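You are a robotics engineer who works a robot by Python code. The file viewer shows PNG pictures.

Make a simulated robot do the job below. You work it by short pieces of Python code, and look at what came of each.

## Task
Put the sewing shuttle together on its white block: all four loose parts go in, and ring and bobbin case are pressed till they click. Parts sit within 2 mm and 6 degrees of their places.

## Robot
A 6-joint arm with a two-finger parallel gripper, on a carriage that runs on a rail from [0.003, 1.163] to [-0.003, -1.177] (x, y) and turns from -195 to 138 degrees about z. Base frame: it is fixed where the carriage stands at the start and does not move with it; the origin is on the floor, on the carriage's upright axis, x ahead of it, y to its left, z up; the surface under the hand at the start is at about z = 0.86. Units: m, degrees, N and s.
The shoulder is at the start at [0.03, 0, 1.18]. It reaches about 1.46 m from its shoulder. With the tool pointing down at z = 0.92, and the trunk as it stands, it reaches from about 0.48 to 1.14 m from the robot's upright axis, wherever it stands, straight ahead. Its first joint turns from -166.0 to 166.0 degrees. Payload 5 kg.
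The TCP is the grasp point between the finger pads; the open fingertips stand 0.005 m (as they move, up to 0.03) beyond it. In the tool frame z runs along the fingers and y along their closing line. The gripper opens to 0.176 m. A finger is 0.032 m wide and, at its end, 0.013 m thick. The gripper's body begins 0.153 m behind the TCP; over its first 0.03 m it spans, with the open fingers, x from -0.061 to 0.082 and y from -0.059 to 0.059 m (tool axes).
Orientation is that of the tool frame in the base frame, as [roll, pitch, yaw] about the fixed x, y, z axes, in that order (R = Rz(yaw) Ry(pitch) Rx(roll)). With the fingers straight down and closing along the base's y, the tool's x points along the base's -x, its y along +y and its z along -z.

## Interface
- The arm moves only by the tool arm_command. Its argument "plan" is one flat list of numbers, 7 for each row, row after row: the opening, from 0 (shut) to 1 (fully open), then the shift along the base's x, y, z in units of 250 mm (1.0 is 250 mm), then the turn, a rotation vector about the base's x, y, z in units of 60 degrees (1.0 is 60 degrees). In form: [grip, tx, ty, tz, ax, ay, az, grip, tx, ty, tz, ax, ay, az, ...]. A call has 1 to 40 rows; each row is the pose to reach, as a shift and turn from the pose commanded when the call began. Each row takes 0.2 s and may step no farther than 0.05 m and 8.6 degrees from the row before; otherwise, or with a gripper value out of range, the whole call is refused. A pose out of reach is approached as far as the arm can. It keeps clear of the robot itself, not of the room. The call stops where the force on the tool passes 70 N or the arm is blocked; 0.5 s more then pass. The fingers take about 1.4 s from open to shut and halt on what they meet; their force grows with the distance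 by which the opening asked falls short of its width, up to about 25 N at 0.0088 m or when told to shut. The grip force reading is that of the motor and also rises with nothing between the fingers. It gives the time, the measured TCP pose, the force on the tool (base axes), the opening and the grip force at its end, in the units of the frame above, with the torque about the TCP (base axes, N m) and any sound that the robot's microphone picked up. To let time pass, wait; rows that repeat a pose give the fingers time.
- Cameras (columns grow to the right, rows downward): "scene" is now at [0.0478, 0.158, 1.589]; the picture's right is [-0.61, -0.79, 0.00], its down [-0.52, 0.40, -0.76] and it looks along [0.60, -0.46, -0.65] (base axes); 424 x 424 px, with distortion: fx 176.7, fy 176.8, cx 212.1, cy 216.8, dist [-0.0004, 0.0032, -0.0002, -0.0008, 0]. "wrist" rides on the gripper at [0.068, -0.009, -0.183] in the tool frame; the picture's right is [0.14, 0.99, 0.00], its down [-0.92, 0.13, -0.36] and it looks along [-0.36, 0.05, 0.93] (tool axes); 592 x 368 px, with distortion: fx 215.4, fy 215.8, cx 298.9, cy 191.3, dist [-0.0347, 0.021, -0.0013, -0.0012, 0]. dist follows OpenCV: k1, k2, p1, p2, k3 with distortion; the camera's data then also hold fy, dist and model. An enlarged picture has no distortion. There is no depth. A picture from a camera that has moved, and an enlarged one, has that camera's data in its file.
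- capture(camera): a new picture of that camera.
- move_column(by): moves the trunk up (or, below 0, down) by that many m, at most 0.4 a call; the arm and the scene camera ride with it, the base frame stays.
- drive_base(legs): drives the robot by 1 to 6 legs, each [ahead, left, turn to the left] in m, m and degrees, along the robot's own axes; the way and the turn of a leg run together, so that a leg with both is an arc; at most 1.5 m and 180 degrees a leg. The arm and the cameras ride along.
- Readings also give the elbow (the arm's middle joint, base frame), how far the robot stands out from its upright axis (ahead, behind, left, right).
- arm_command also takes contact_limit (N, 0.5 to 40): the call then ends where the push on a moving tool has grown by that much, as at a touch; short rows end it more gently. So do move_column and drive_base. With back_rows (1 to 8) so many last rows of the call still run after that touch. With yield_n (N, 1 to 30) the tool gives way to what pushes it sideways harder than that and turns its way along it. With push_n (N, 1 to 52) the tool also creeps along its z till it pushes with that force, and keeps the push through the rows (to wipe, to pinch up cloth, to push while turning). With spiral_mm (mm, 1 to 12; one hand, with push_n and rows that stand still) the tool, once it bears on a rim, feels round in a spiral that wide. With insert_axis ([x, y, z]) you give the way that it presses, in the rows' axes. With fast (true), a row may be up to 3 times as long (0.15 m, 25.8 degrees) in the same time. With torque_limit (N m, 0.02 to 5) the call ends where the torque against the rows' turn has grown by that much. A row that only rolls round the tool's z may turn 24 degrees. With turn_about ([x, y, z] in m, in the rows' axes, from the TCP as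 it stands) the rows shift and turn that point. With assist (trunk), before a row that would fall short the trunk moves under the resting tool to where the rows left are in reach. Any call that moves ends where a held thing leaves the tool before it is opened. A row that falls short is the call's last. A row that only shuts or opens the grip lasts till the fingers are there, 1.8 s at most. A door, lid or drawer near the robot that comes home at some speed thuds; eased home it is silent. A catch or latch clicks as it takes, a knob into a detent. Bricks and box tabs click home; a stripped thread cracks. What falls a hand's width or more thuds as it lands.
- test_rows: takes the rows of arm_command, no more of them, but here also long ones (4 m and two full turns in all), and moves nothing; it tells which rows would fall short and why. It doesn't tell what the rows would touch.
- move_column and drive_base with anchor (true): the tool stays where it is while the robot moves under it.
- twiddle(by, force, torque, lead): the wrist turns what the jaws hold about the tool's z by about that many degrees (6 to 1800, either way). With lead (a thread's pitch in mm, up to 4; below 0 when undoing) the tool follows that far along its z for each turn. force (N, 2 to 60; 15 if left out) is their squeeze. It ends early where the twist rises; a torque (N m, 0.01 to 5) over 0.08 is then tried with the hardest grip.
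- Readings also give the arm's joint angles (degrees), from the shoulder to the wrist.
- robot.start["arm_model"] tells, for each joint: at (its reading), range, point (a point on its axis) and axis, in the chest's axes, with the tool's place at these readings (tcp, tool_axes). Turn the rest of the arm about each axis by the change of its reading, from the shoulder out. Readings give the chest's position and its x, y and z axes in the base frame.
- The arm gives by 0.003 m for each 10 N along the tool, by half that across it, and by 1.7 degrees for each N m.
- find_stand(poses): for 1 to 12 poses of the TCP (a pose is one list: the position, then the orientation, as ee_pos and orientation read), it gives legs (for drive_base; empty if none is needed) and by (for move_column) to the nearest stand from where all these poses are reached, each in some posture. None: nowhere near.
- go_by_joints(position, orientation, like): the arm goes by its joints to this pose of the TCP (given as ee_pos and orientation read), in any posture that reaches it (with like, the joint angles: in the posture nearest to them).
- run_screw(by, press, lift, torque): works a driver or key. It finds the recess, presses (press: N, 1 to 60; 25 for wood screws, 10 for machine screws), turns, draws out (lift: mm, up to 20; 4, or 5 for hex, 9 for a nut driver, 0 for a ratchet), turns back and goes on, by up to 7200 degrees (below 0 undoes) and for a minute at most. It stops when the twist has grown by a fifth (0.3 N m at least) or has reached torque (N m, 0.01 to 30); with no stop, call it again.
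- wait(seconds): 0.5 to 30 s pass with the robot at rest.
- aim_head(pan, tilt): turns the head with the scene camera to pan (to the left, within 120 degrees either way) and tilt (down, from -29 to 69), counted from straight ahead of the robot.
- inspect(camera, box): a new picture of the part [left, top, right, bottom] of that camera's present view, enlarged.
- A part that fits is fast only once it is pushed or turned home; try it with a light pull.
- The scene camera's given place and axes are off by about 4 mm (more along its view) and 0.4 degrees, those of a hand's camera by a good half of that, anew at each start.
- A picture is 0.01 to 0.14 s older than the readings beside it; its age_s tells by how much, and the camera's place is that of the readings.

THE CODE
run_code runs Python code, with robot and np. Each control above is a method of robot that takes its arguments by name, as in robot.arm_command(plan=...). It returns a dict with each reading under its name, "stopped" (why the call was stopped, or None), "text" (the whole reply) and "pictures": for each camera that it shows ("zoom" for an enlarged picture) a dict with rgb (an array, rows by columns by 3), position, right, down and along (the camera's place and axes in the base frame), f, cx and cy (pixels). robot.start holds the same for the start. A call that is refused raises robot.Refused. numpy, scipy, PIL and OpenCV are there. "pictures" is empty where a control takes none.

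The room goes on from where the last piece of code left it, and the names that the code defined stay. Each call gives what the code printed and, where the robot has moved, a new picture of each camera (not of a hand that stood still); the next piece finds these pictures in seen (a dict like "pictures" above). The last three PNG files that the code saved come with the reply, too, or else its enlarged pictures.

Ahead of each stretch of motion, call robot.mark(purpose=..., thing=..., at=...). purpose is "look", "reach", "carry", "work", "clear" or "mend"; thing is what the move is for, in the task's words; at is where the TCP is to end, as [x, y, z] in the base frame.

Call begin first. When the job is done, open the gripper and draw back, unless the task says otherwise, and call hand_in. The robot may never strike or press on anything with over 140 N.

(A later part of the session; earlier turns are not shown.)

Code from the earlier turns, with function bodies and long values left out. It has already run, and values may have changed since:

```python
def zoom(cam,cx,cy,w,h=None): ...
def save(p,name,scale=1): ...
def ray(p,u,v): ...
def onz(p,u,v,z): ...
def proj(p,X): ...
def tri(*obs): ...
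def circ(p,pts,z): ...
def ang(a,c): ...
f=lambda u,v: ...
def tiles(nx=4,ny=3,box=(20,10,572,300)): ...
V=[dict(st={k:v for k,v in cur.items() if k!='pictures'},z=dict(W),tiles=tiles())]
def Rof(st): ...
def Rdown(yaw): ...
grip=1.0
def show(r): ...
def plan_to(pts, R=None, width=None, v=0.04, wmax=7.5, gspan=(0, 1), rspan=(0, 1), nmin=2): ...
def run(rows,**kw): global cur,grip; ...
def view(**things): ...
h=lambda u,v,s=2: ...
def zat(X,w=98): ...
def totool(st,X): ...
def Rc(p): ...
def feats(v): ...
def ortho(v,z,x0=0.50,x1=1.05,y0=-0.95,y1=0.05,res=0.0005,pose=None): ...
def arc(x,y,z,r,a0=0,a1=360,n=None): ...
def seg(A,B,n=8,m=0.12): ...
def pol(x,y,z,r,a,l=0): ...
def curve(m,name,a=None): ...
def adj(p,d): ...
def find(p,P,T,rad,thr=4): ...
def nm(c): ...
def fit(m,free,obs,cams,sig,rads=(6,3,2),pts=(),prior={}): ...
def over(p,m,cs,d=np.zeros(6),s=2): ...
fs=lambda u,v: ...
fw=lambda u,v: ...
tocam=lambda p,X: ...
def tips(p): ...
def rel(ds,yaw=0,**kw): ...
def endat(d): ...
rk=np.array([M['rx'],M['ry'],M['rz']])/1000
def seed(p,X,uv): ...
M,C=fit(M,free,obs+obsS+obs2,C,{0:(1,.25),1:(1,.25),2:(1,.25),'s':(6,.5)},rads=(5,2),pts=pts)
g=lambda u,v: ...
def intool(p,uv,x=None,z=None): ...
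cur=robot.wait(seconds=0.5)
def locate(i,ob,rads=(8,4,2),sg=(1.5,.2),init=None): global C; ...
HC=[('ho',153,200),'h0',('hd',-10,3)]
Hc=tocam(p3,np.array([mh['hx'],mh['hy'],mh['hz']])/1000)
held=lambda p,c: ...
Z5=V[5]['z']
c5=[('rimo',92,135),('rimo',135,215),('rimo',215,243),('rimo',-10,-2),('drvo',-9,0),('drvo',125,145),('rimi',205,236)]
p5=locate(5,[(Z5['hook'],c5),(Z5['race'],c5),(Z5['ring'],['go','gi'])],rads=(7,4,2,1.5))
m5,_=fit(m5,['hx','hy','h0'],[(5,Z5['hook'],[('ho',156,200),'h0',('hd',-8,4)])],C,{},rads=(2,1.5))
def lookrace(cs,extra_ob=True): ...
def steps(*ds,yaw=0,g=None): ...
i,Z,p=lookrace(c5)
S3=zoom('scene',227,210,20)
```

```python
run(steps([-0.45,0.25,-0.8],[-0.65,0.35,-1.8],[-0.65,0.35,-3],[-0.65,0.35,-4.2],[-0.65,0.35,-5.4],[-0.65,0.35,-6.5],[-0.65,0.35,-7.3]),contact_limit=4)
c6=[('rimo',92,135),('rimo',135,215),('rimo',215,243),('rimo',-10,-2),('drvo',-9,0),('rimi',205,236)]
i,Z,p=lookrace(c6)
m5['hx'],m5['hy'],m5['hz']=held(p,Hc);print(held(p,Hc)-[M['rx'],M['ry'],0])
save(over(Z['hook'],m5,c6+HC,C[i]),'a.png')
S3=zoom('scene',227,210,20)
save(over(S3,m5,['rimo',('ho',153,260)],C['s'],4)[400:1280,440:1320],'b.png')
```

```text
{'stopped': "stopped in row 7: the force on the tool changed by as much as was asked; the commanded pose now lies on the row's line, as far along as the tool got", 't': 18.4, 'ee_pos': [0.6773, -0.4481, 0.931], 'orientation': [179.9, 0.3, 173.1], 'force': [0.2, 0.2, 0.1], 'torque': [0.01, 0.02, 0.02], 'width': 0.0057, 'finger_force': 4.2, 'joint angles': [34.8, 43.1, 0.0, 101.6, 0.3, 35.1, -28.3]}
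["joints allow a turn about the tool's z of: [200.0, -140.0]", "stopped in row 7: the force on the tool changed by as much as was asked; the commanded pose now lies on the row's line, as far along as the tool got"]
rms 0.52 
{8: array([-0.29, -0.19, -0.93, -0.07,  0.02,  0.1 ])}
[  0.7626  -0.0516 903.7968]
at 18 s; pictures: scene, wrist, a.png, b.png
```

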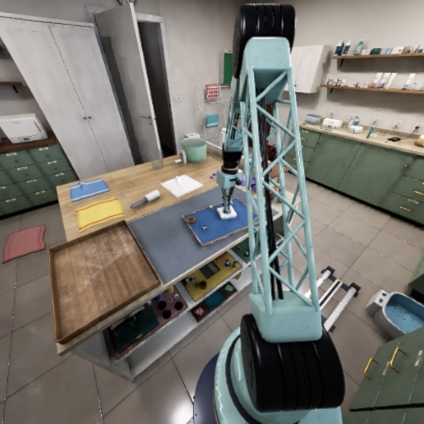

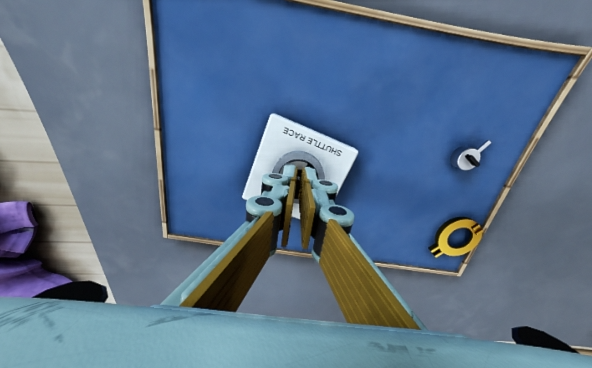

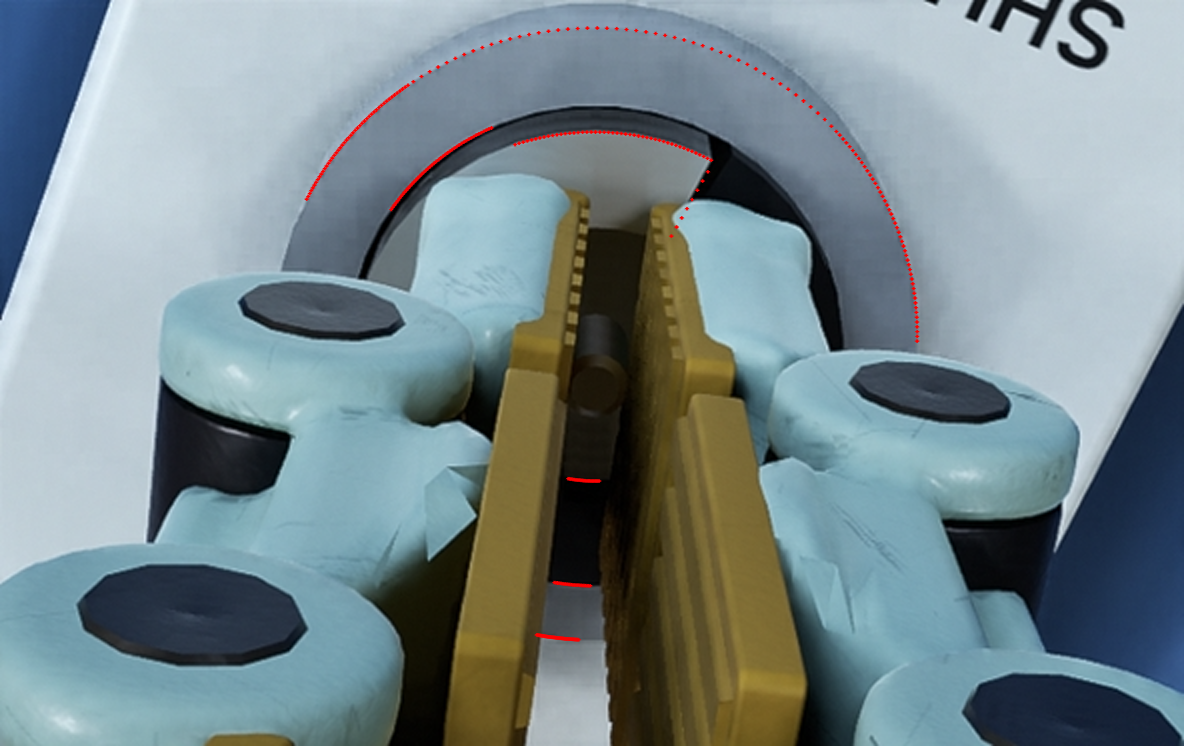

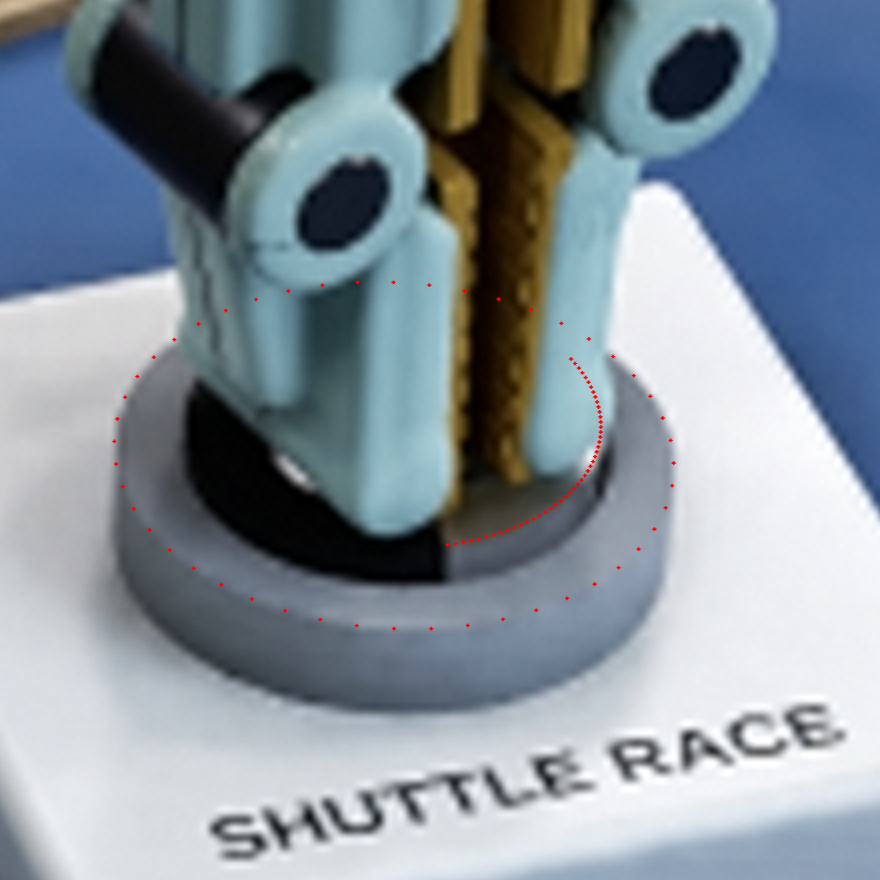

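```python
t0=tips(p)
robot.mark(purpose='clear',thing='shuttle hook',at=endat([0,0,12]))
g1=0.013/0.176
run(steps([-0.2,0,0.3],[-0.2,0,0.7],[-0.2,0,1.5],[0,0,5],[0,0,12],g=g1))
d=np.array([M['bx'],M['by'],M['bzt']+2])-t0-[0,0,12];print(d)
robot.mark(purpose='reach',thing='bobbin',at=endat(d-[0,0,6]))
run(rel([[4,2,18],[d[0]-4,d[1]-2,14],d],width=0.033,v=0.03,gspan=(0,0.6)))
bk=np.array([M['bx'],M['by'],M['bzt']])/1000
Z=view(bob=(bk,98),race=(rk,170),ring=([0.764,-0.236,0.878],130),case=([0.657,-0.262,0.885],98))
S3=zoom('scene',227,212,20)
save(Z['race'],'a.png',2);save(Z['bob'],'b.png',2);save(S3['rgb'][80:280,110:310],'c.png',4)
```

```text
{'stopped': None, 't': 20.1, 'ee_pos': [0.6776, -0.4472, 0.9427], 'orientation': [180.0, 0.3, 173.1], 'force': [0.5, -0.6, 0.1], 'torque': [-0.01, 0.0, 0.04], 'width': 0.0127, 'finger_force': 0.1, 'joint angles': [34.7, 42.3, 0.0, 101.4, 0.3, 36.0, -28.2]}
["joints allow a turn about the tool's z of: [200.0, -140.0]"]
[106.5218  42.4539 -30.9048]
{'stopped': None, 't': 22.2, 'ee_pos': [0.7849, -0.4054, 0.9127], 'orientation': [180.0, 0.1, 173.1], 'force': [-0.1, 1.4, 0.0], 'torque': [-0.03, -0.03, 0.0], 'width': 0.0326, 'finger_force': 0.2, 'joint angles': [28.3, 48.7, 0.0, 91.0, 0.1, 40.3, -21.5]}
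["joints allow a turn about the tool's z of: [190.0, -150.0]"]
at 22 s; pictures: scene, wrist, a.png, b.png, c.png
```

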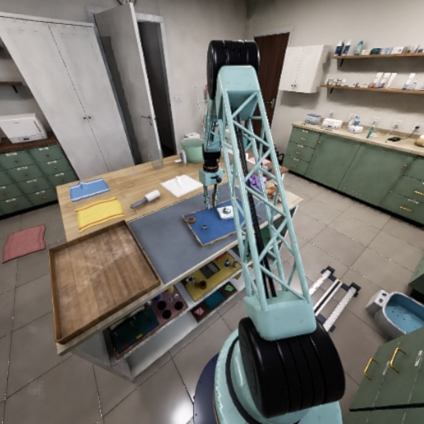

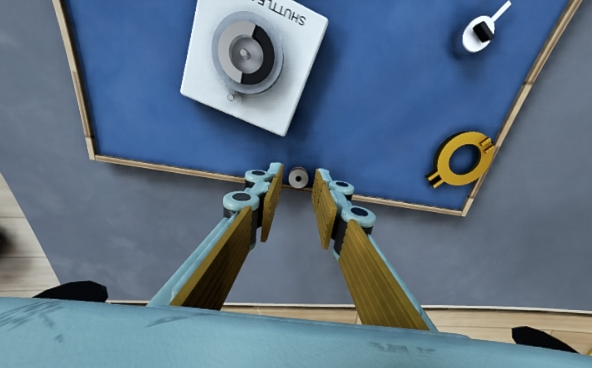

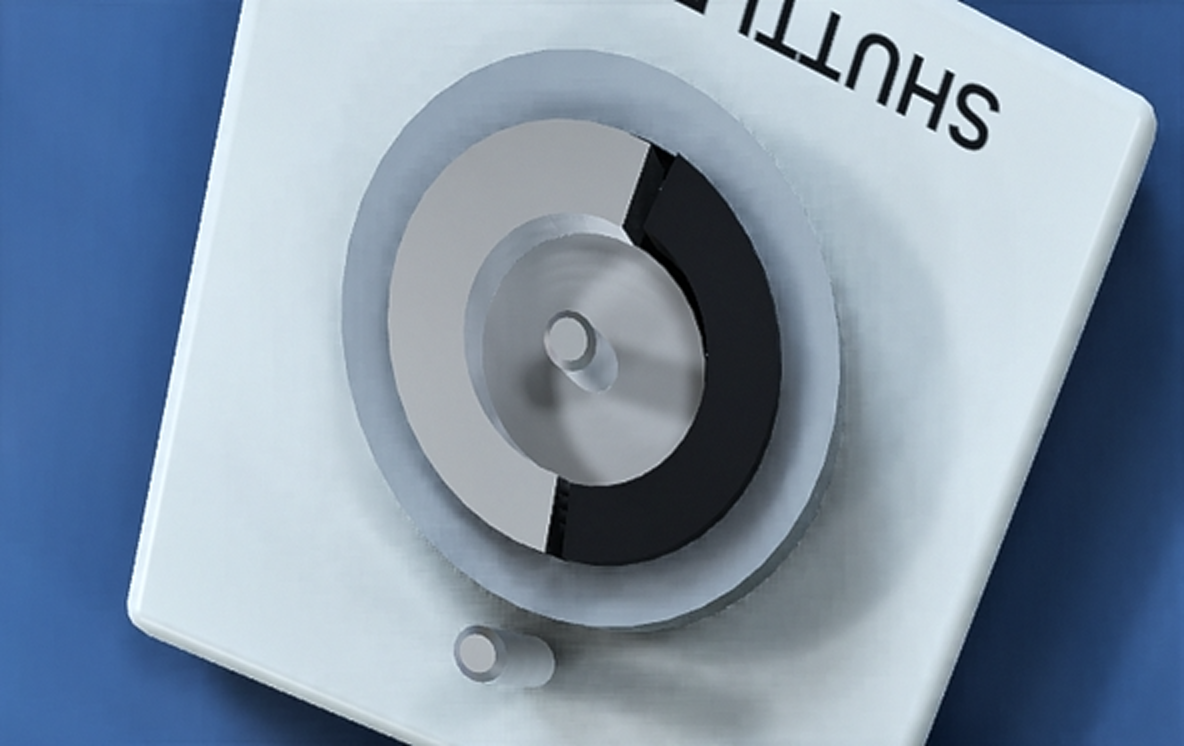

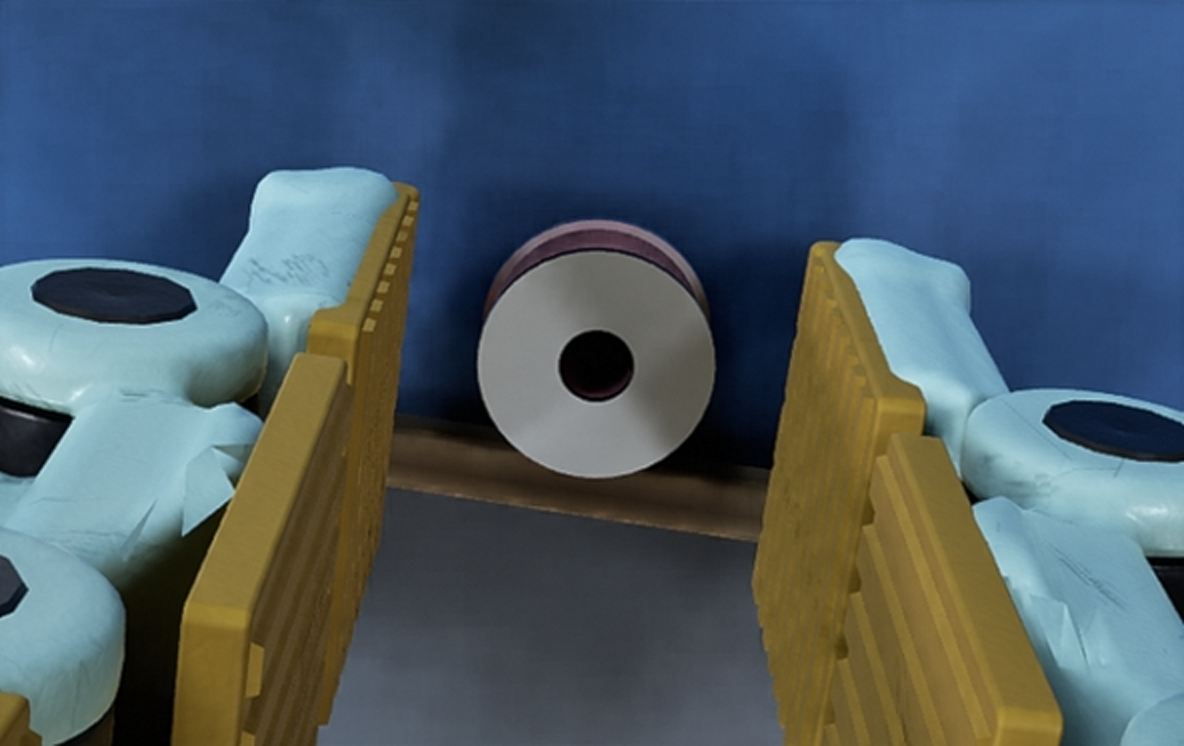

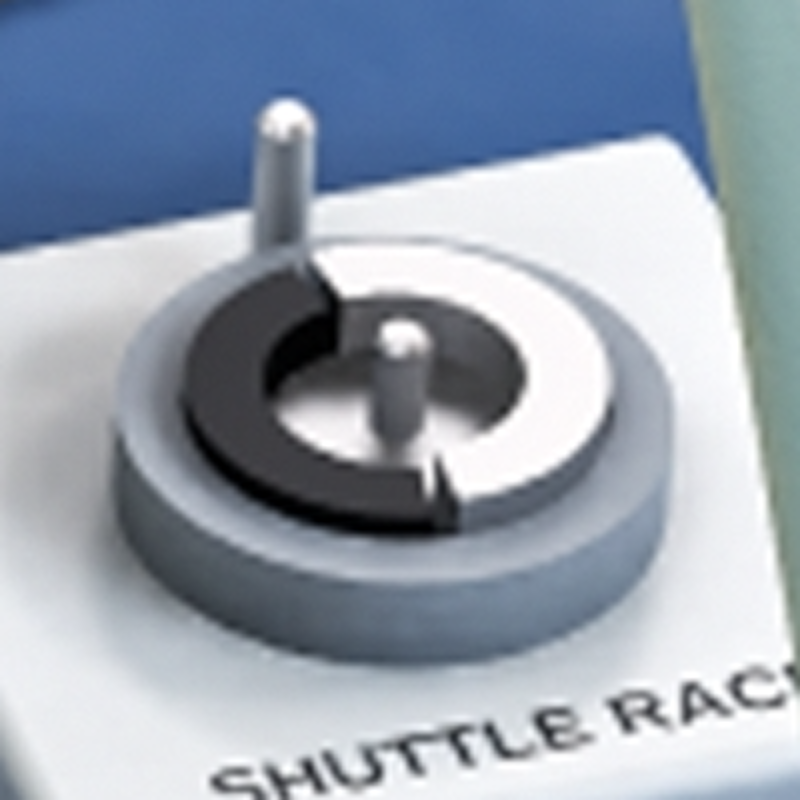

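```python
i9=len(V)-1;Z9=V[i9]['z'];Shook=S3
RC9=['rimo','drvo',('drvi',-8,60),'pin']
p9=locate(i9,[(Z9['race'],RC9),(Z9['bob'],['bo','bi']),(Z9['ring'],['go','gi'])],rads=(7,4,2))
MH=dict(M);MH.update(hx=M['rx']+.5,hy=M['ry'],hz=903.2,h0=153.4,h1=344)
MH,_=fit(MH,['hx','hy','hz','h0','h1'],[(i9,Z9['race'],['ho','hi','hs','h0','h1']),('s',Shook,['ho','hi'])],C,{},rads=(3,2))
print('hook off',MH['hx']-M['rx'],MH['hy']-M['ry'],(MH['h0']+MH['h1'])/2-180-(M['d0']+M['d1'])/2)
print(tips(p9)-bk*1000)
save(over(Z9['race'],MH,RC9+['ho','hi','hs'],C[i9]),'a.png');save(Z9['ring'],'b.png',2);save(Z9['case'],'c.png',2)
```

```text
rms 0.61 
{9: array([ 1.43, -0.74, -1.21,  0.08,  0.08,  0.03])}
rms 0.48 hx=679.74±0.02 hy=-451.38±0.03 hz=903.70±0.07 h0=151.10±0.23 h1=345.19±0.13
{}
hook off 0.26816128910161297 -0.5811683084975243 -0.5186515499398183
[ 2.1448 -0.389   0.8748]
at 22 s; pictures: a.png, b.png, c.png
```

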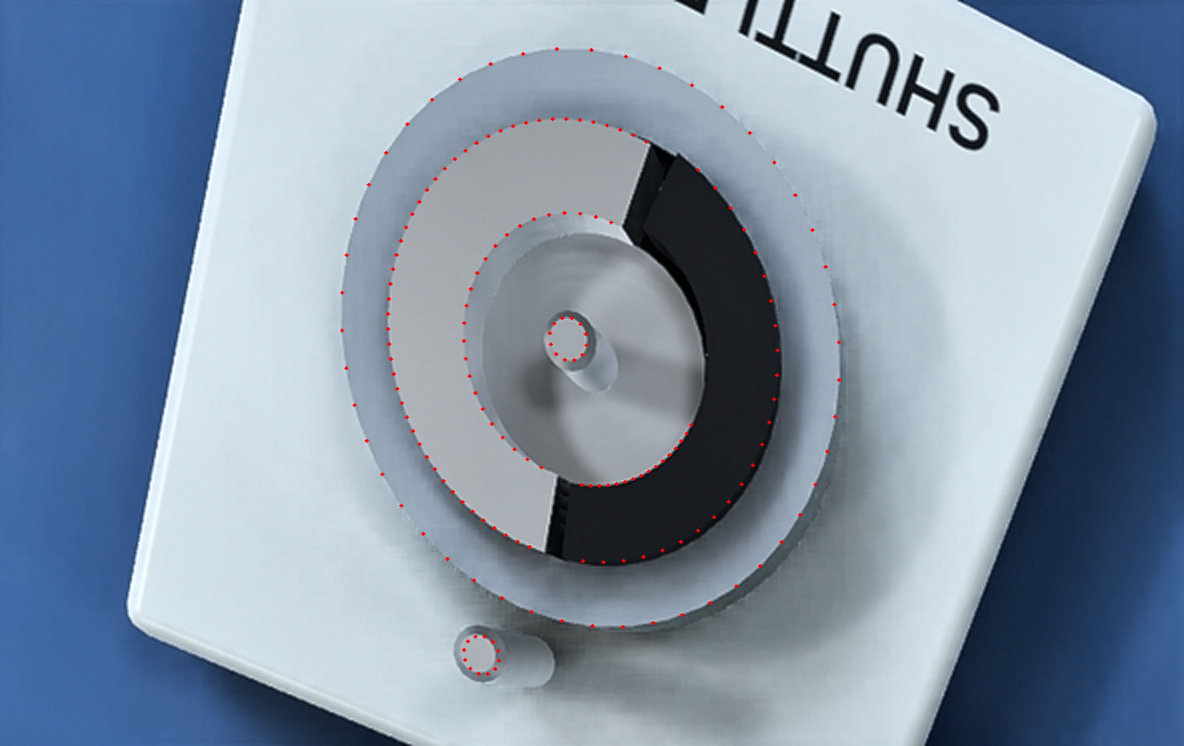

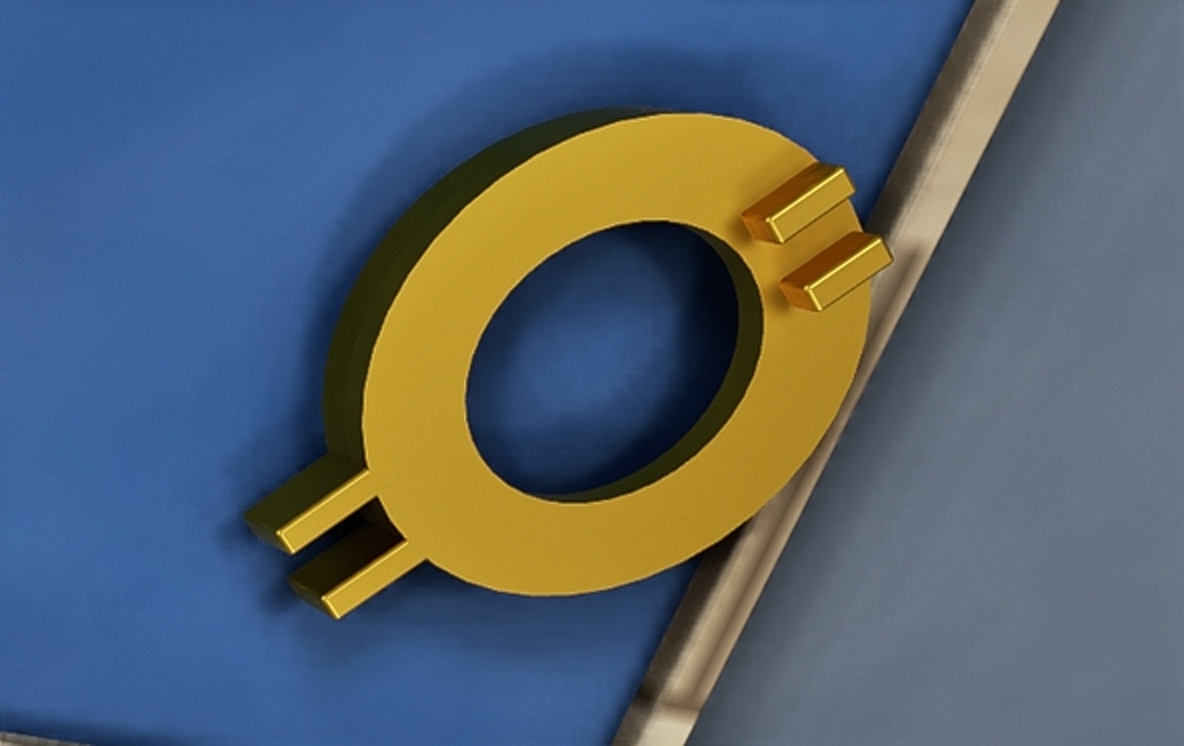

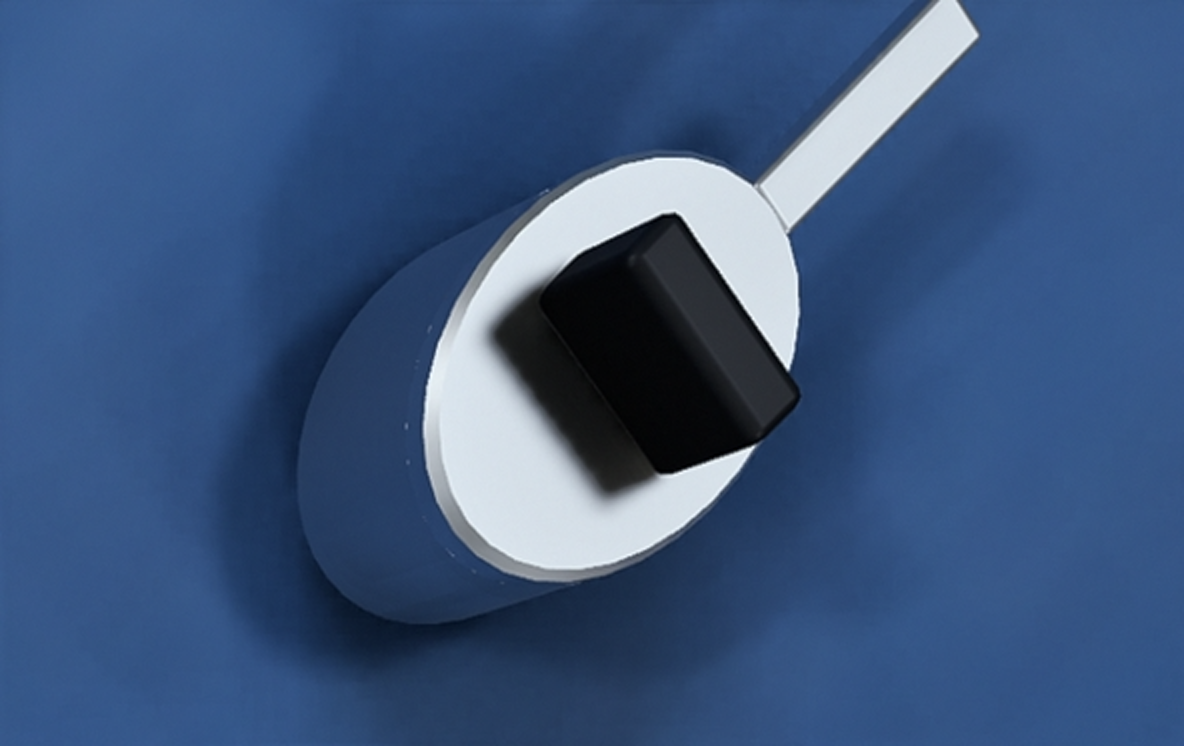

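```python
d=np.array([-1.8,0.4,-5.2])
robot.mark(purpose='reach',thing='bobbin',at=endat(d))
run(steps(d*0.5,g=0.030/0.176)+steps(d,g=0.026/0.176)+steps(d,g=0))
Z=view(bob=(bk,98),race=(rk,170),ring=([0.764,-0.236,0.878],130),case=([0.655,-0.260,0.885],130))
i10=len(V)-1;Z10=Z
p10=locate(i10,[(Z['race'],RC9),(Z['bob'],['bo','bi']),(Z['ring'],['go','gi'])],rads=(7,4,2))
print(tips(p10)-bk*1000)
S3=zoom('scene',211,206,16)
save(Z['bob'],'a.png',2);save(S3['rgb'][120:300,120:300],'b.png',5)
```

```text
{'stopped': None, 't': 23.3, 'ee_pos': [0.7828, -0.405, 0.9063], 'orientation': [180.0, 0.2, 173.1], 'force': [0.3, 0.4, 0.2], 'torque': [-0.01, -0.02, 0.04], 'width': 0.0206, 'finger_force': 24.3, 'joint angles': [28.3, 48.9, 0.0, 91.4, 0.1, 39.5, -21.6]}
["joints allow a turn about the tool's z of: [190.0, -150.0]"]
rms 0.75 
{10: array([ 2.39, -1.84, -0.1 ,  0.1 ,  0.11, -0.03])}
[ 0.195   0.1478 -4.6875]
at 23 s; pictures: scene, wrist, a.png, b.png
```

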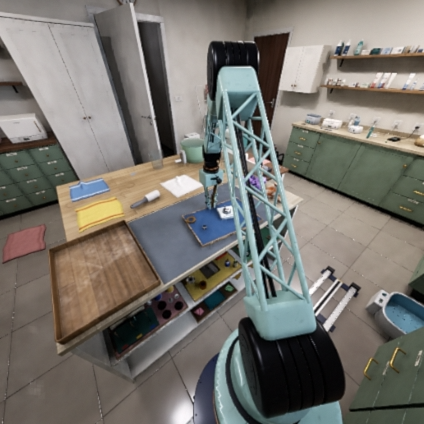

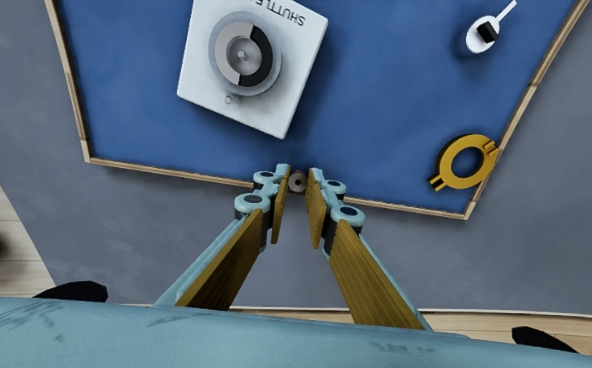

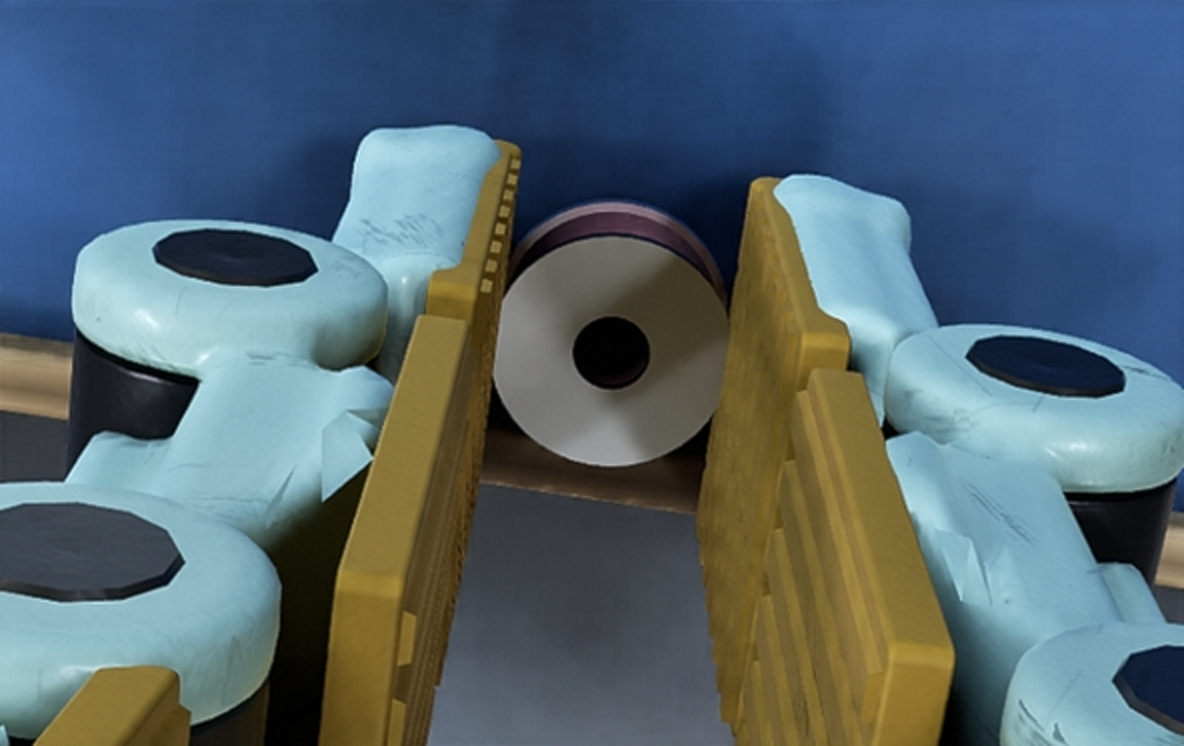

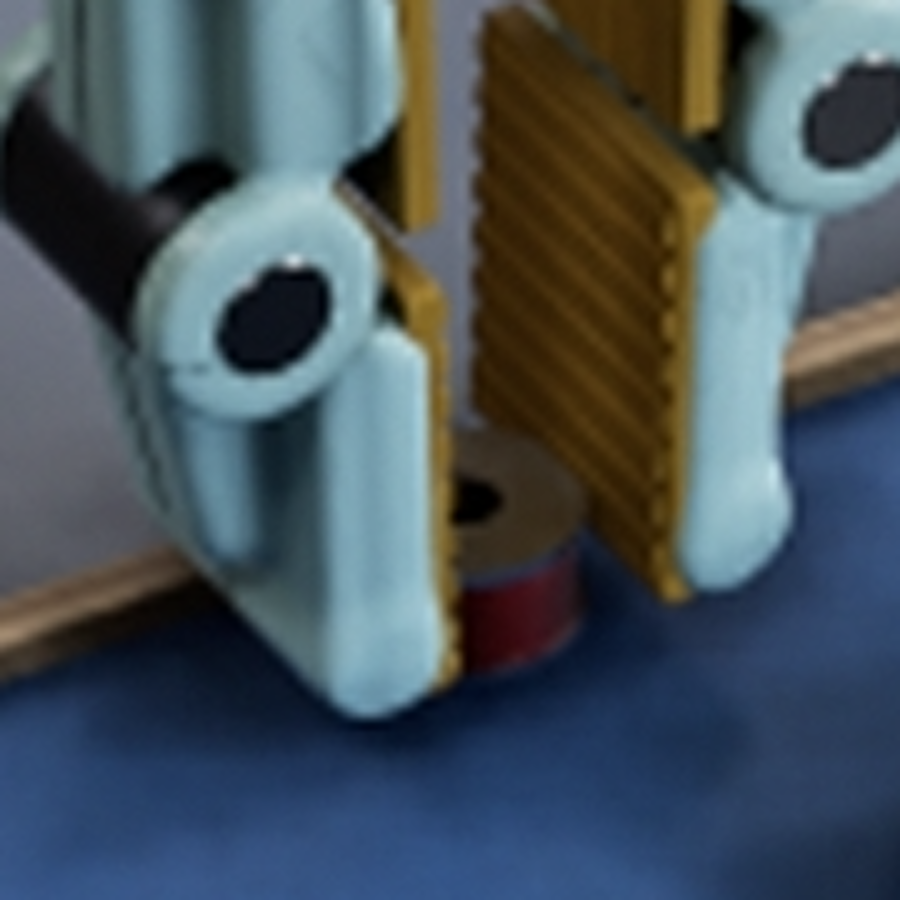

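```python
mb,_=fit(M,['bx','by'],[(i10,Z10['bob'],[('bo',120,230),('bo',-60,50),'bi'])],C,{},rads=(3,2))
Bc=tocam(p10,np.array([mb['bx'],mb['by'],mb['bzt']])/1000)
stud=np.array([MH['hx'],MH['hy'],908.3])
d=stud+[0,0,11+3]-held(p10,Bc);print(d)
robot.mark(purpose='carry',thing='bobbin',at=endat(d-[0,0,14]))
run(rel([[0,0,d[2]+22],[d[0],d[1],d[2]+24],d],v=0.025))
c7=[('rimo',150,205),('rimo',-22,8)]
i,Z,p=lookrace(c7)
print(held(p,Bc)-stud)
mm=dict(MH);mm['bx'],mm['by'],mm['bzt']=held(p,Bc)
save(over(Z['hook'],mm,c7+['bo','bi',('ho',155,200),('drvo',-8,20),'pin'],C[i]),'a.png')
S3=zoom('scene',227,210,20)
save(over(S3,mm,['rimo','bo','hs'],C['s'],4)[400:1280,440:1320],'b.png')
```

```text
rms 0.46 bx=786.89±0.01 by=-408.23±0.02
{}
[-107.1511  -43.1441   40.0892]
{'stopped': None, 't': 25.9, 'ee_pos': [0.6764, -0.4481, 0.9463], 'orientation': [180.0, -0.1, 173.2], 'force': [0.5, 0.1, 0.5], 'torque': [0.02, 0.01, -0.01], 'width': 0.0206, 'finger_force': 25.2, 'joint angles': [34.7, 42.3, 0.0, 101.1, 0.0, 36.6, -28.0]}
["joints allow a turn about the tool's z of: [200.0, -140.0]"]
rms 0.51 
{11: array([ 0.14, -0.36,  0.05,  0.1 , -0.03,  0.02])}
[ 0.3313  1.1508 13.7312]
at 26 s; pictures: scene, wrist, a.png, b.png
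```

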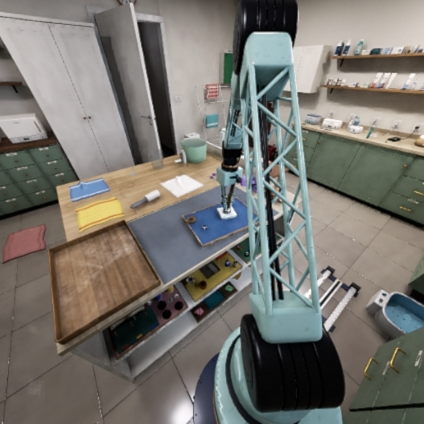

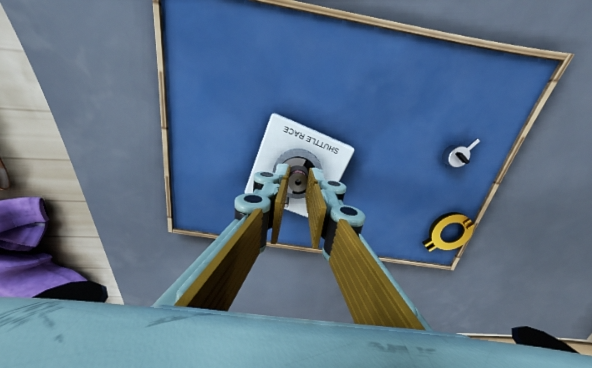

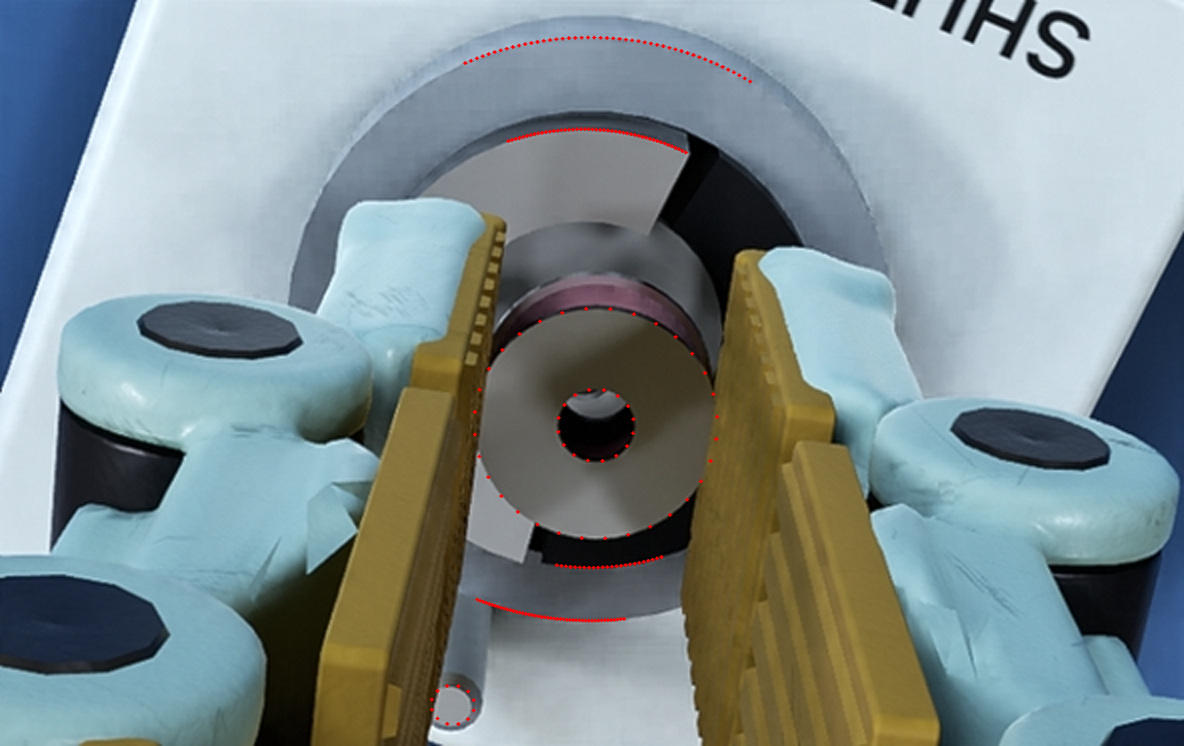

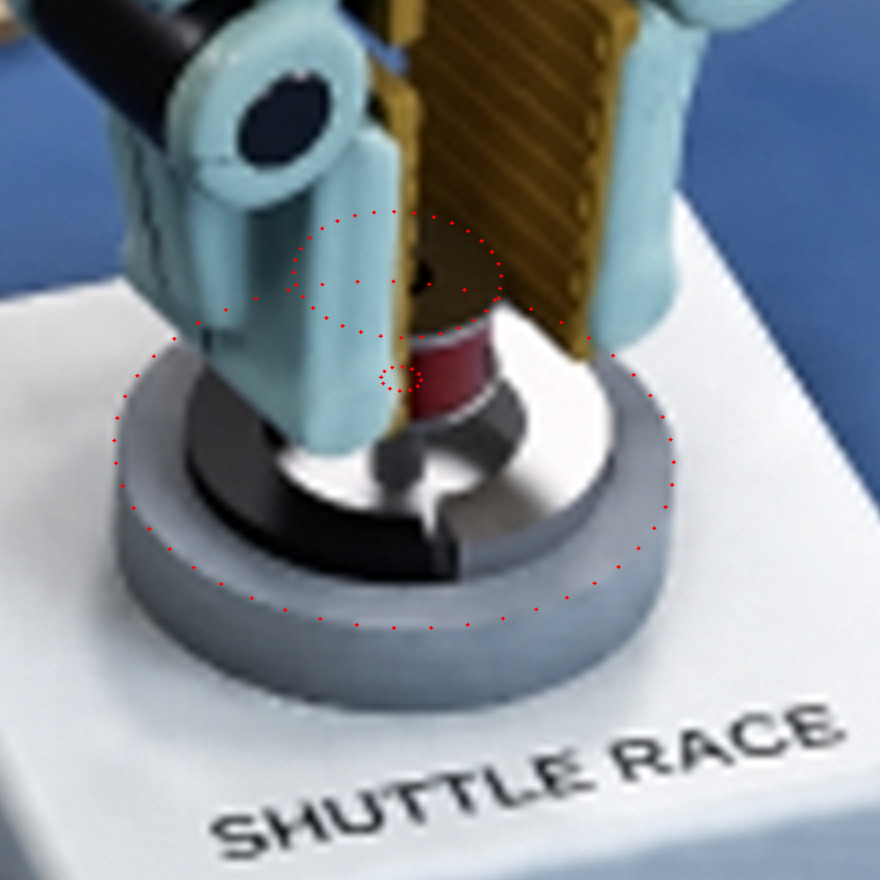

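```python
i11=i;Z11=Z
c8=[('rimo',110,150),('rimo',150,205),('rimo',205,240),('rimo',-22,8),('drvo',-8,20),'pin',('ho',155,215),('hi',156,205),('ho',332,342),'h0']
ob=[(i9,Z9['race'],RC9+['ho','hi','hs','h0','h1']),(i9,Z9['bob'],['bo','bi']),(i9,Z9['ring'],['go','gi']),(i11,Z11['hook'],c8),(i11,Z11['ring'],['go','gi']),('s',Shook,['ho','hi'])]
MH['h0']=153;MH['h1']=344
MH,C=fit(MH,['hx','hy','hz','h0','h1'],ob,C,{i9:(1.5,.2),i11:(1.5,.2)},rads=(3,2,1.5))
p=adj(Z11['hook'],C[i11]);stud=np.array([MH['hx'],MH['hy'],MH['hz']+4.85]);e=held(p,Bc)-stud;print(e,tips(p))
assert np.linalg.norm(e[:2])<1.6
dz=-(tips(p)[2]+0.3-(MH['hz']+0.3))
run(steps(*[[-e[0],-e[1],z] for z in [-0.8,-2,-3.5,-5.5,-8,-10.5,-12.5,dz]]),contact_limit=5)
i,Z,p=lookrace(c7+['pin'])
print(held(p,Bc)-stud,tips(p))
mm=dict(MH);mm['bx'],mm['by'],mm['bzt']=held(p,Bc)
save(over(Z['hook'],mm,c7+['bo','bi','pin'],C[i]),'a.png')
S3=zoom('scene',227,210,20)
save(over(S3,mm,['rimo','bo'],C['s'],4)[400:1280,440:1320],'b.png')
```

```text
rms 0.52 hx=679.76±0.01 hy=-451.36±0.02 hz=903.76±0.04 h0=154.59±0.08 h1=345.16±0.12
{9: array([ 1.49, -0.74, -1.19,  0.08,  0.09,  0.03]), 11: array([-0.05, -0.5 , -0.15,  0.12, -0.08,  0.03])}
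[ 0.3157  1.0834 13.2943] [ 680.2536 -450.2337  917.2132]
{'stopped': "stopped in row 4: the force on the tool changed by as much as was asked; the commanded pose now lies on the row's line, as far along as the tool got", 't': 27.3, 'ee_pos': [0.6752, -0.4498, 0.9451], 'orientation': [179.9, 0.0, 173.2], 'force': [0.3, 0.0, 0.3], 'torque': [-0.01, 0.03, -0.01], 'width': 0.0206, 'finger_force': 24.9, 'joint angles': [34.9, 42.4, 0.0, 101.2, 0.1, 36.5, -28.2]}
["joints allow a turn about the tool's z of: [200.0, -140.0]", "stopped in row 4: the force on the tool changed by as much as was asked; the commanded pose now lies on the row's line, as far along as the tool got"]
rms 0.67 
{12: array([ 0.33, -0.48, -1.37,  0.1 , -0.04, -0.1 ])}
[-1.2993 -0.8277 11.7105] [ 678.641  -452.1488  915.6295]
at 27 s; pictures: scene, wrist, a.png, b.png
```

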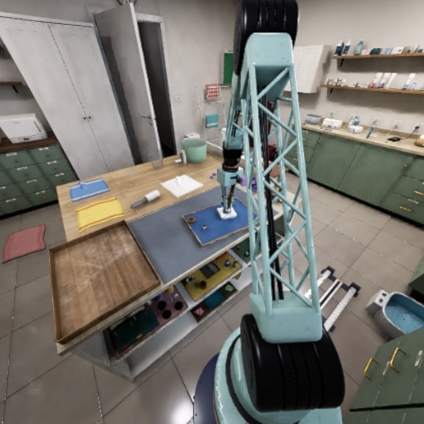

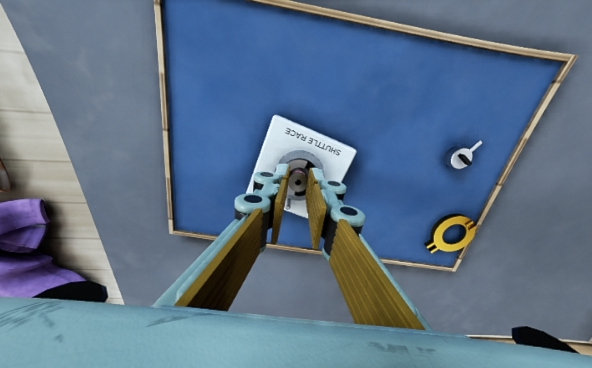

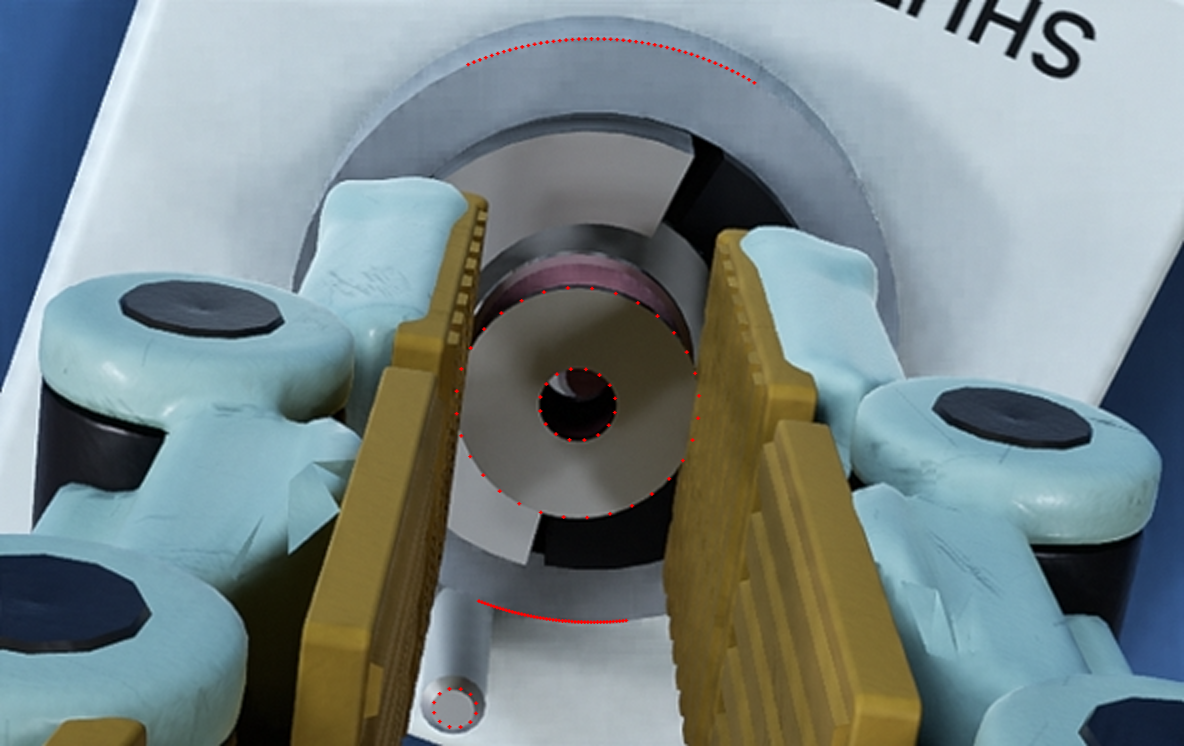

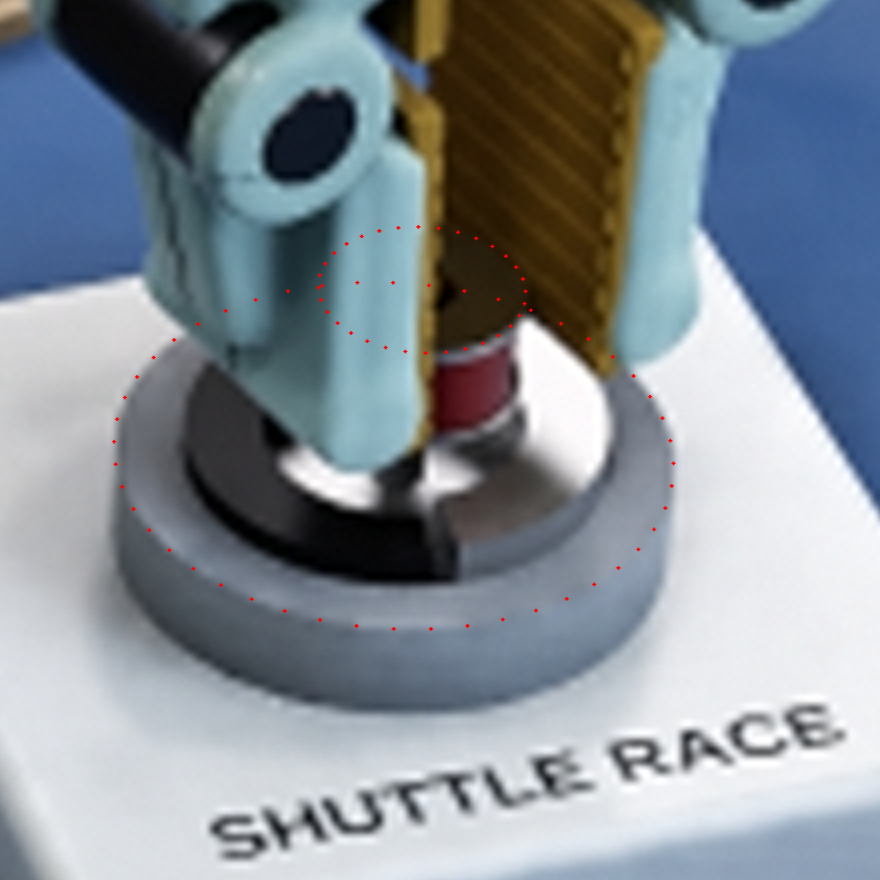

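```python
def lookrace(cs,m=None,ring=True):
    global C
    Z=dict(hook=zat(rk+[0,0,0.008],98),race=zat(rk+[0,0,0.004],140))
    if ring: Z['ring']=zat([0.764,-0.236,0.878],110)
    V.append(dict(st={k:v for k,v in cur.items() if k!='pictures'},z=Z));i=len(V)-1;C[i]=np.zeros(6)
    ob=[(i,Z['hook'],cs),(i,Z['race'],cs)]+([(i,Z['ring'],['go','gi'])] if ring else [])
    _,C=fit(m or MH,[],ob,C,{i:(1.5,.2)},rads=(7,4,2,1.5));return i,Z,adj(Z['hook'],C[i])
run(steps([1.0,0.65,0],[1.25,0.8,-0.4]))
i,Z,p=lookrace(c8);print(held(p,Bc)-stud,tips(p))
save(Z['hook'],'a.png',2)
```

```text
{'stopped': None, 't': 27.8, 'ee_pos': [0.6757, -0.4486, 0.9444], 'orientation': [179.9, 0.0, 173.2], 'force': [-0.5, -0.6, -0.1], 'torque': [0.01, -0.01, -0.01], 'width': 0.0206, 'finger_force': 24.4, 'joint angles': [34.8, 42.4, 0.0, 101.2, 0.1, 36.5, -28.1]}
["joints allow a turn about the tool's z of: [200.0, -140.0]"]
rms 0.54 
{13: array([ 0.52, -1.63, -0.58,  0.08, -0.06, -0.01])}
[-0.6494 -0.1356 11.6819] [ 679.29   -451.4561  915.6009]
at 28 s; pictures: scene, wrist, a.png
```

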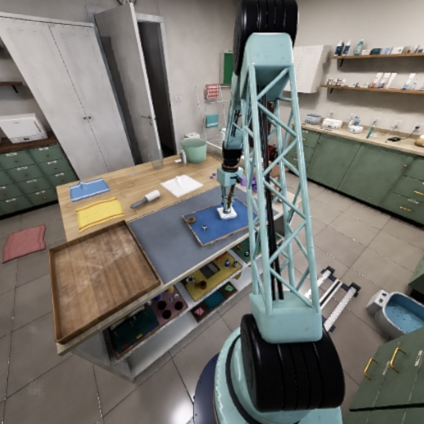

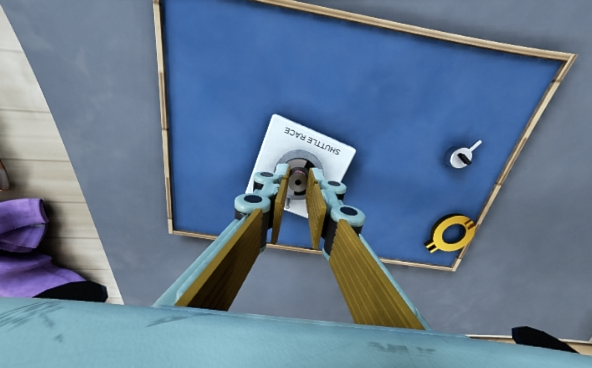

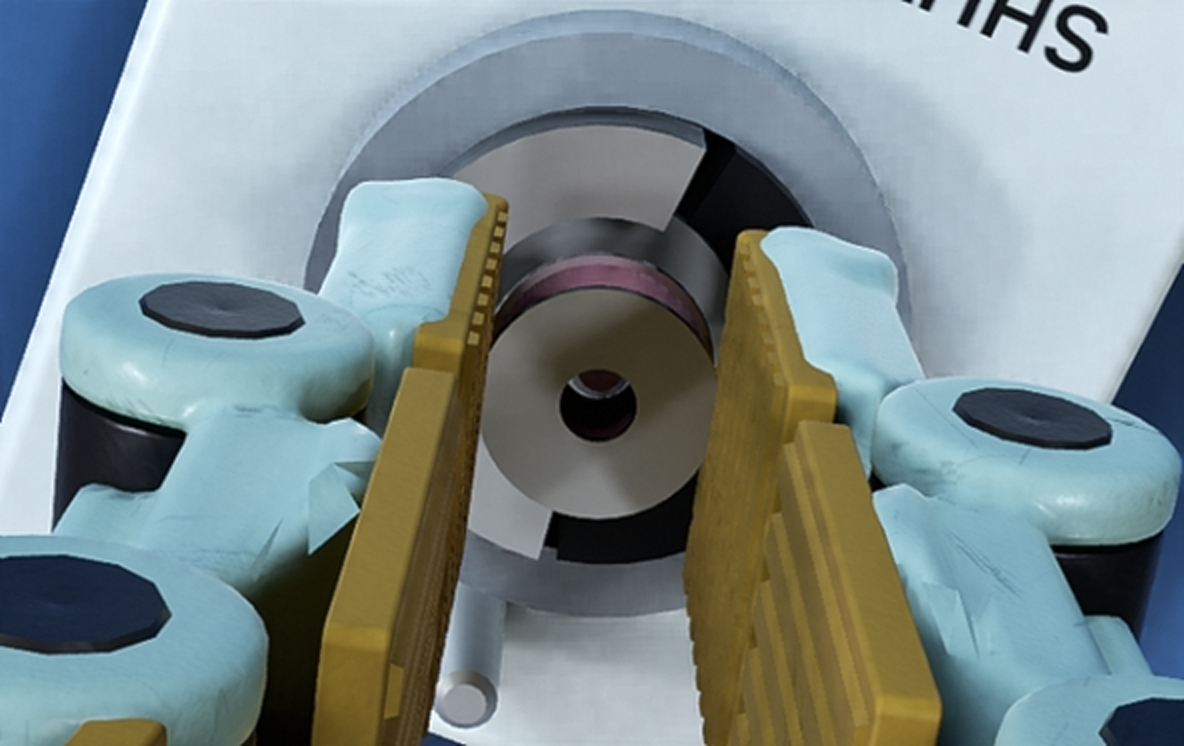

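```python
run(steps(*[[0.15,0,z] for z in [-0.8,-2,-3.5,-5.5,-8,-10,-11.4]]),contact_limit=6)
i,Z,p=lookrace(c7+['pin',('drvo',-8,20),('ho',157,200)])
print(held(p,Bc)-stud,tips(p))
mm=dict(MH);mm['bx'],mm['by'],mm['bzt']=held(p,Bc)
save(over(Z['hook'],mm,c7+['bo','bi','pin'],C[i]),'a.png')
S3=zoom('scene',227,210,20)
save(over(S3,mm,['rimo','bo'],C['s'],4)[400:1280,440:1320],'b.png')
```

```text
{'stopped': None, 't': 29.7, 'ee_pos': [0.6757, -0.4472, 0.9333], 'orientation': [180.0, -0.1, 173.1], 'force': [0.4, 0.0, 0.3], 'torque': [-0.05, 0.0, -0.03], 'width': 0.0206, 'finger_force': 24.1, 'joint angles': [34.7, 43.1, 0.0, 101.4, -0.1, 35.6, -27.9]}
["joints allow a turn about the tool's z of: [200.0, -140.0]"]
rms 0.77 
{14: array([-0.94, -0.63, -0.97,  0.06, -0.19, -0.02])}
[-0.1635  0.9561  0.5803] [ 679.7816 -450.3689  904.4995]
at 30 s; pictures: scene, wrist, a.png, b.png
```

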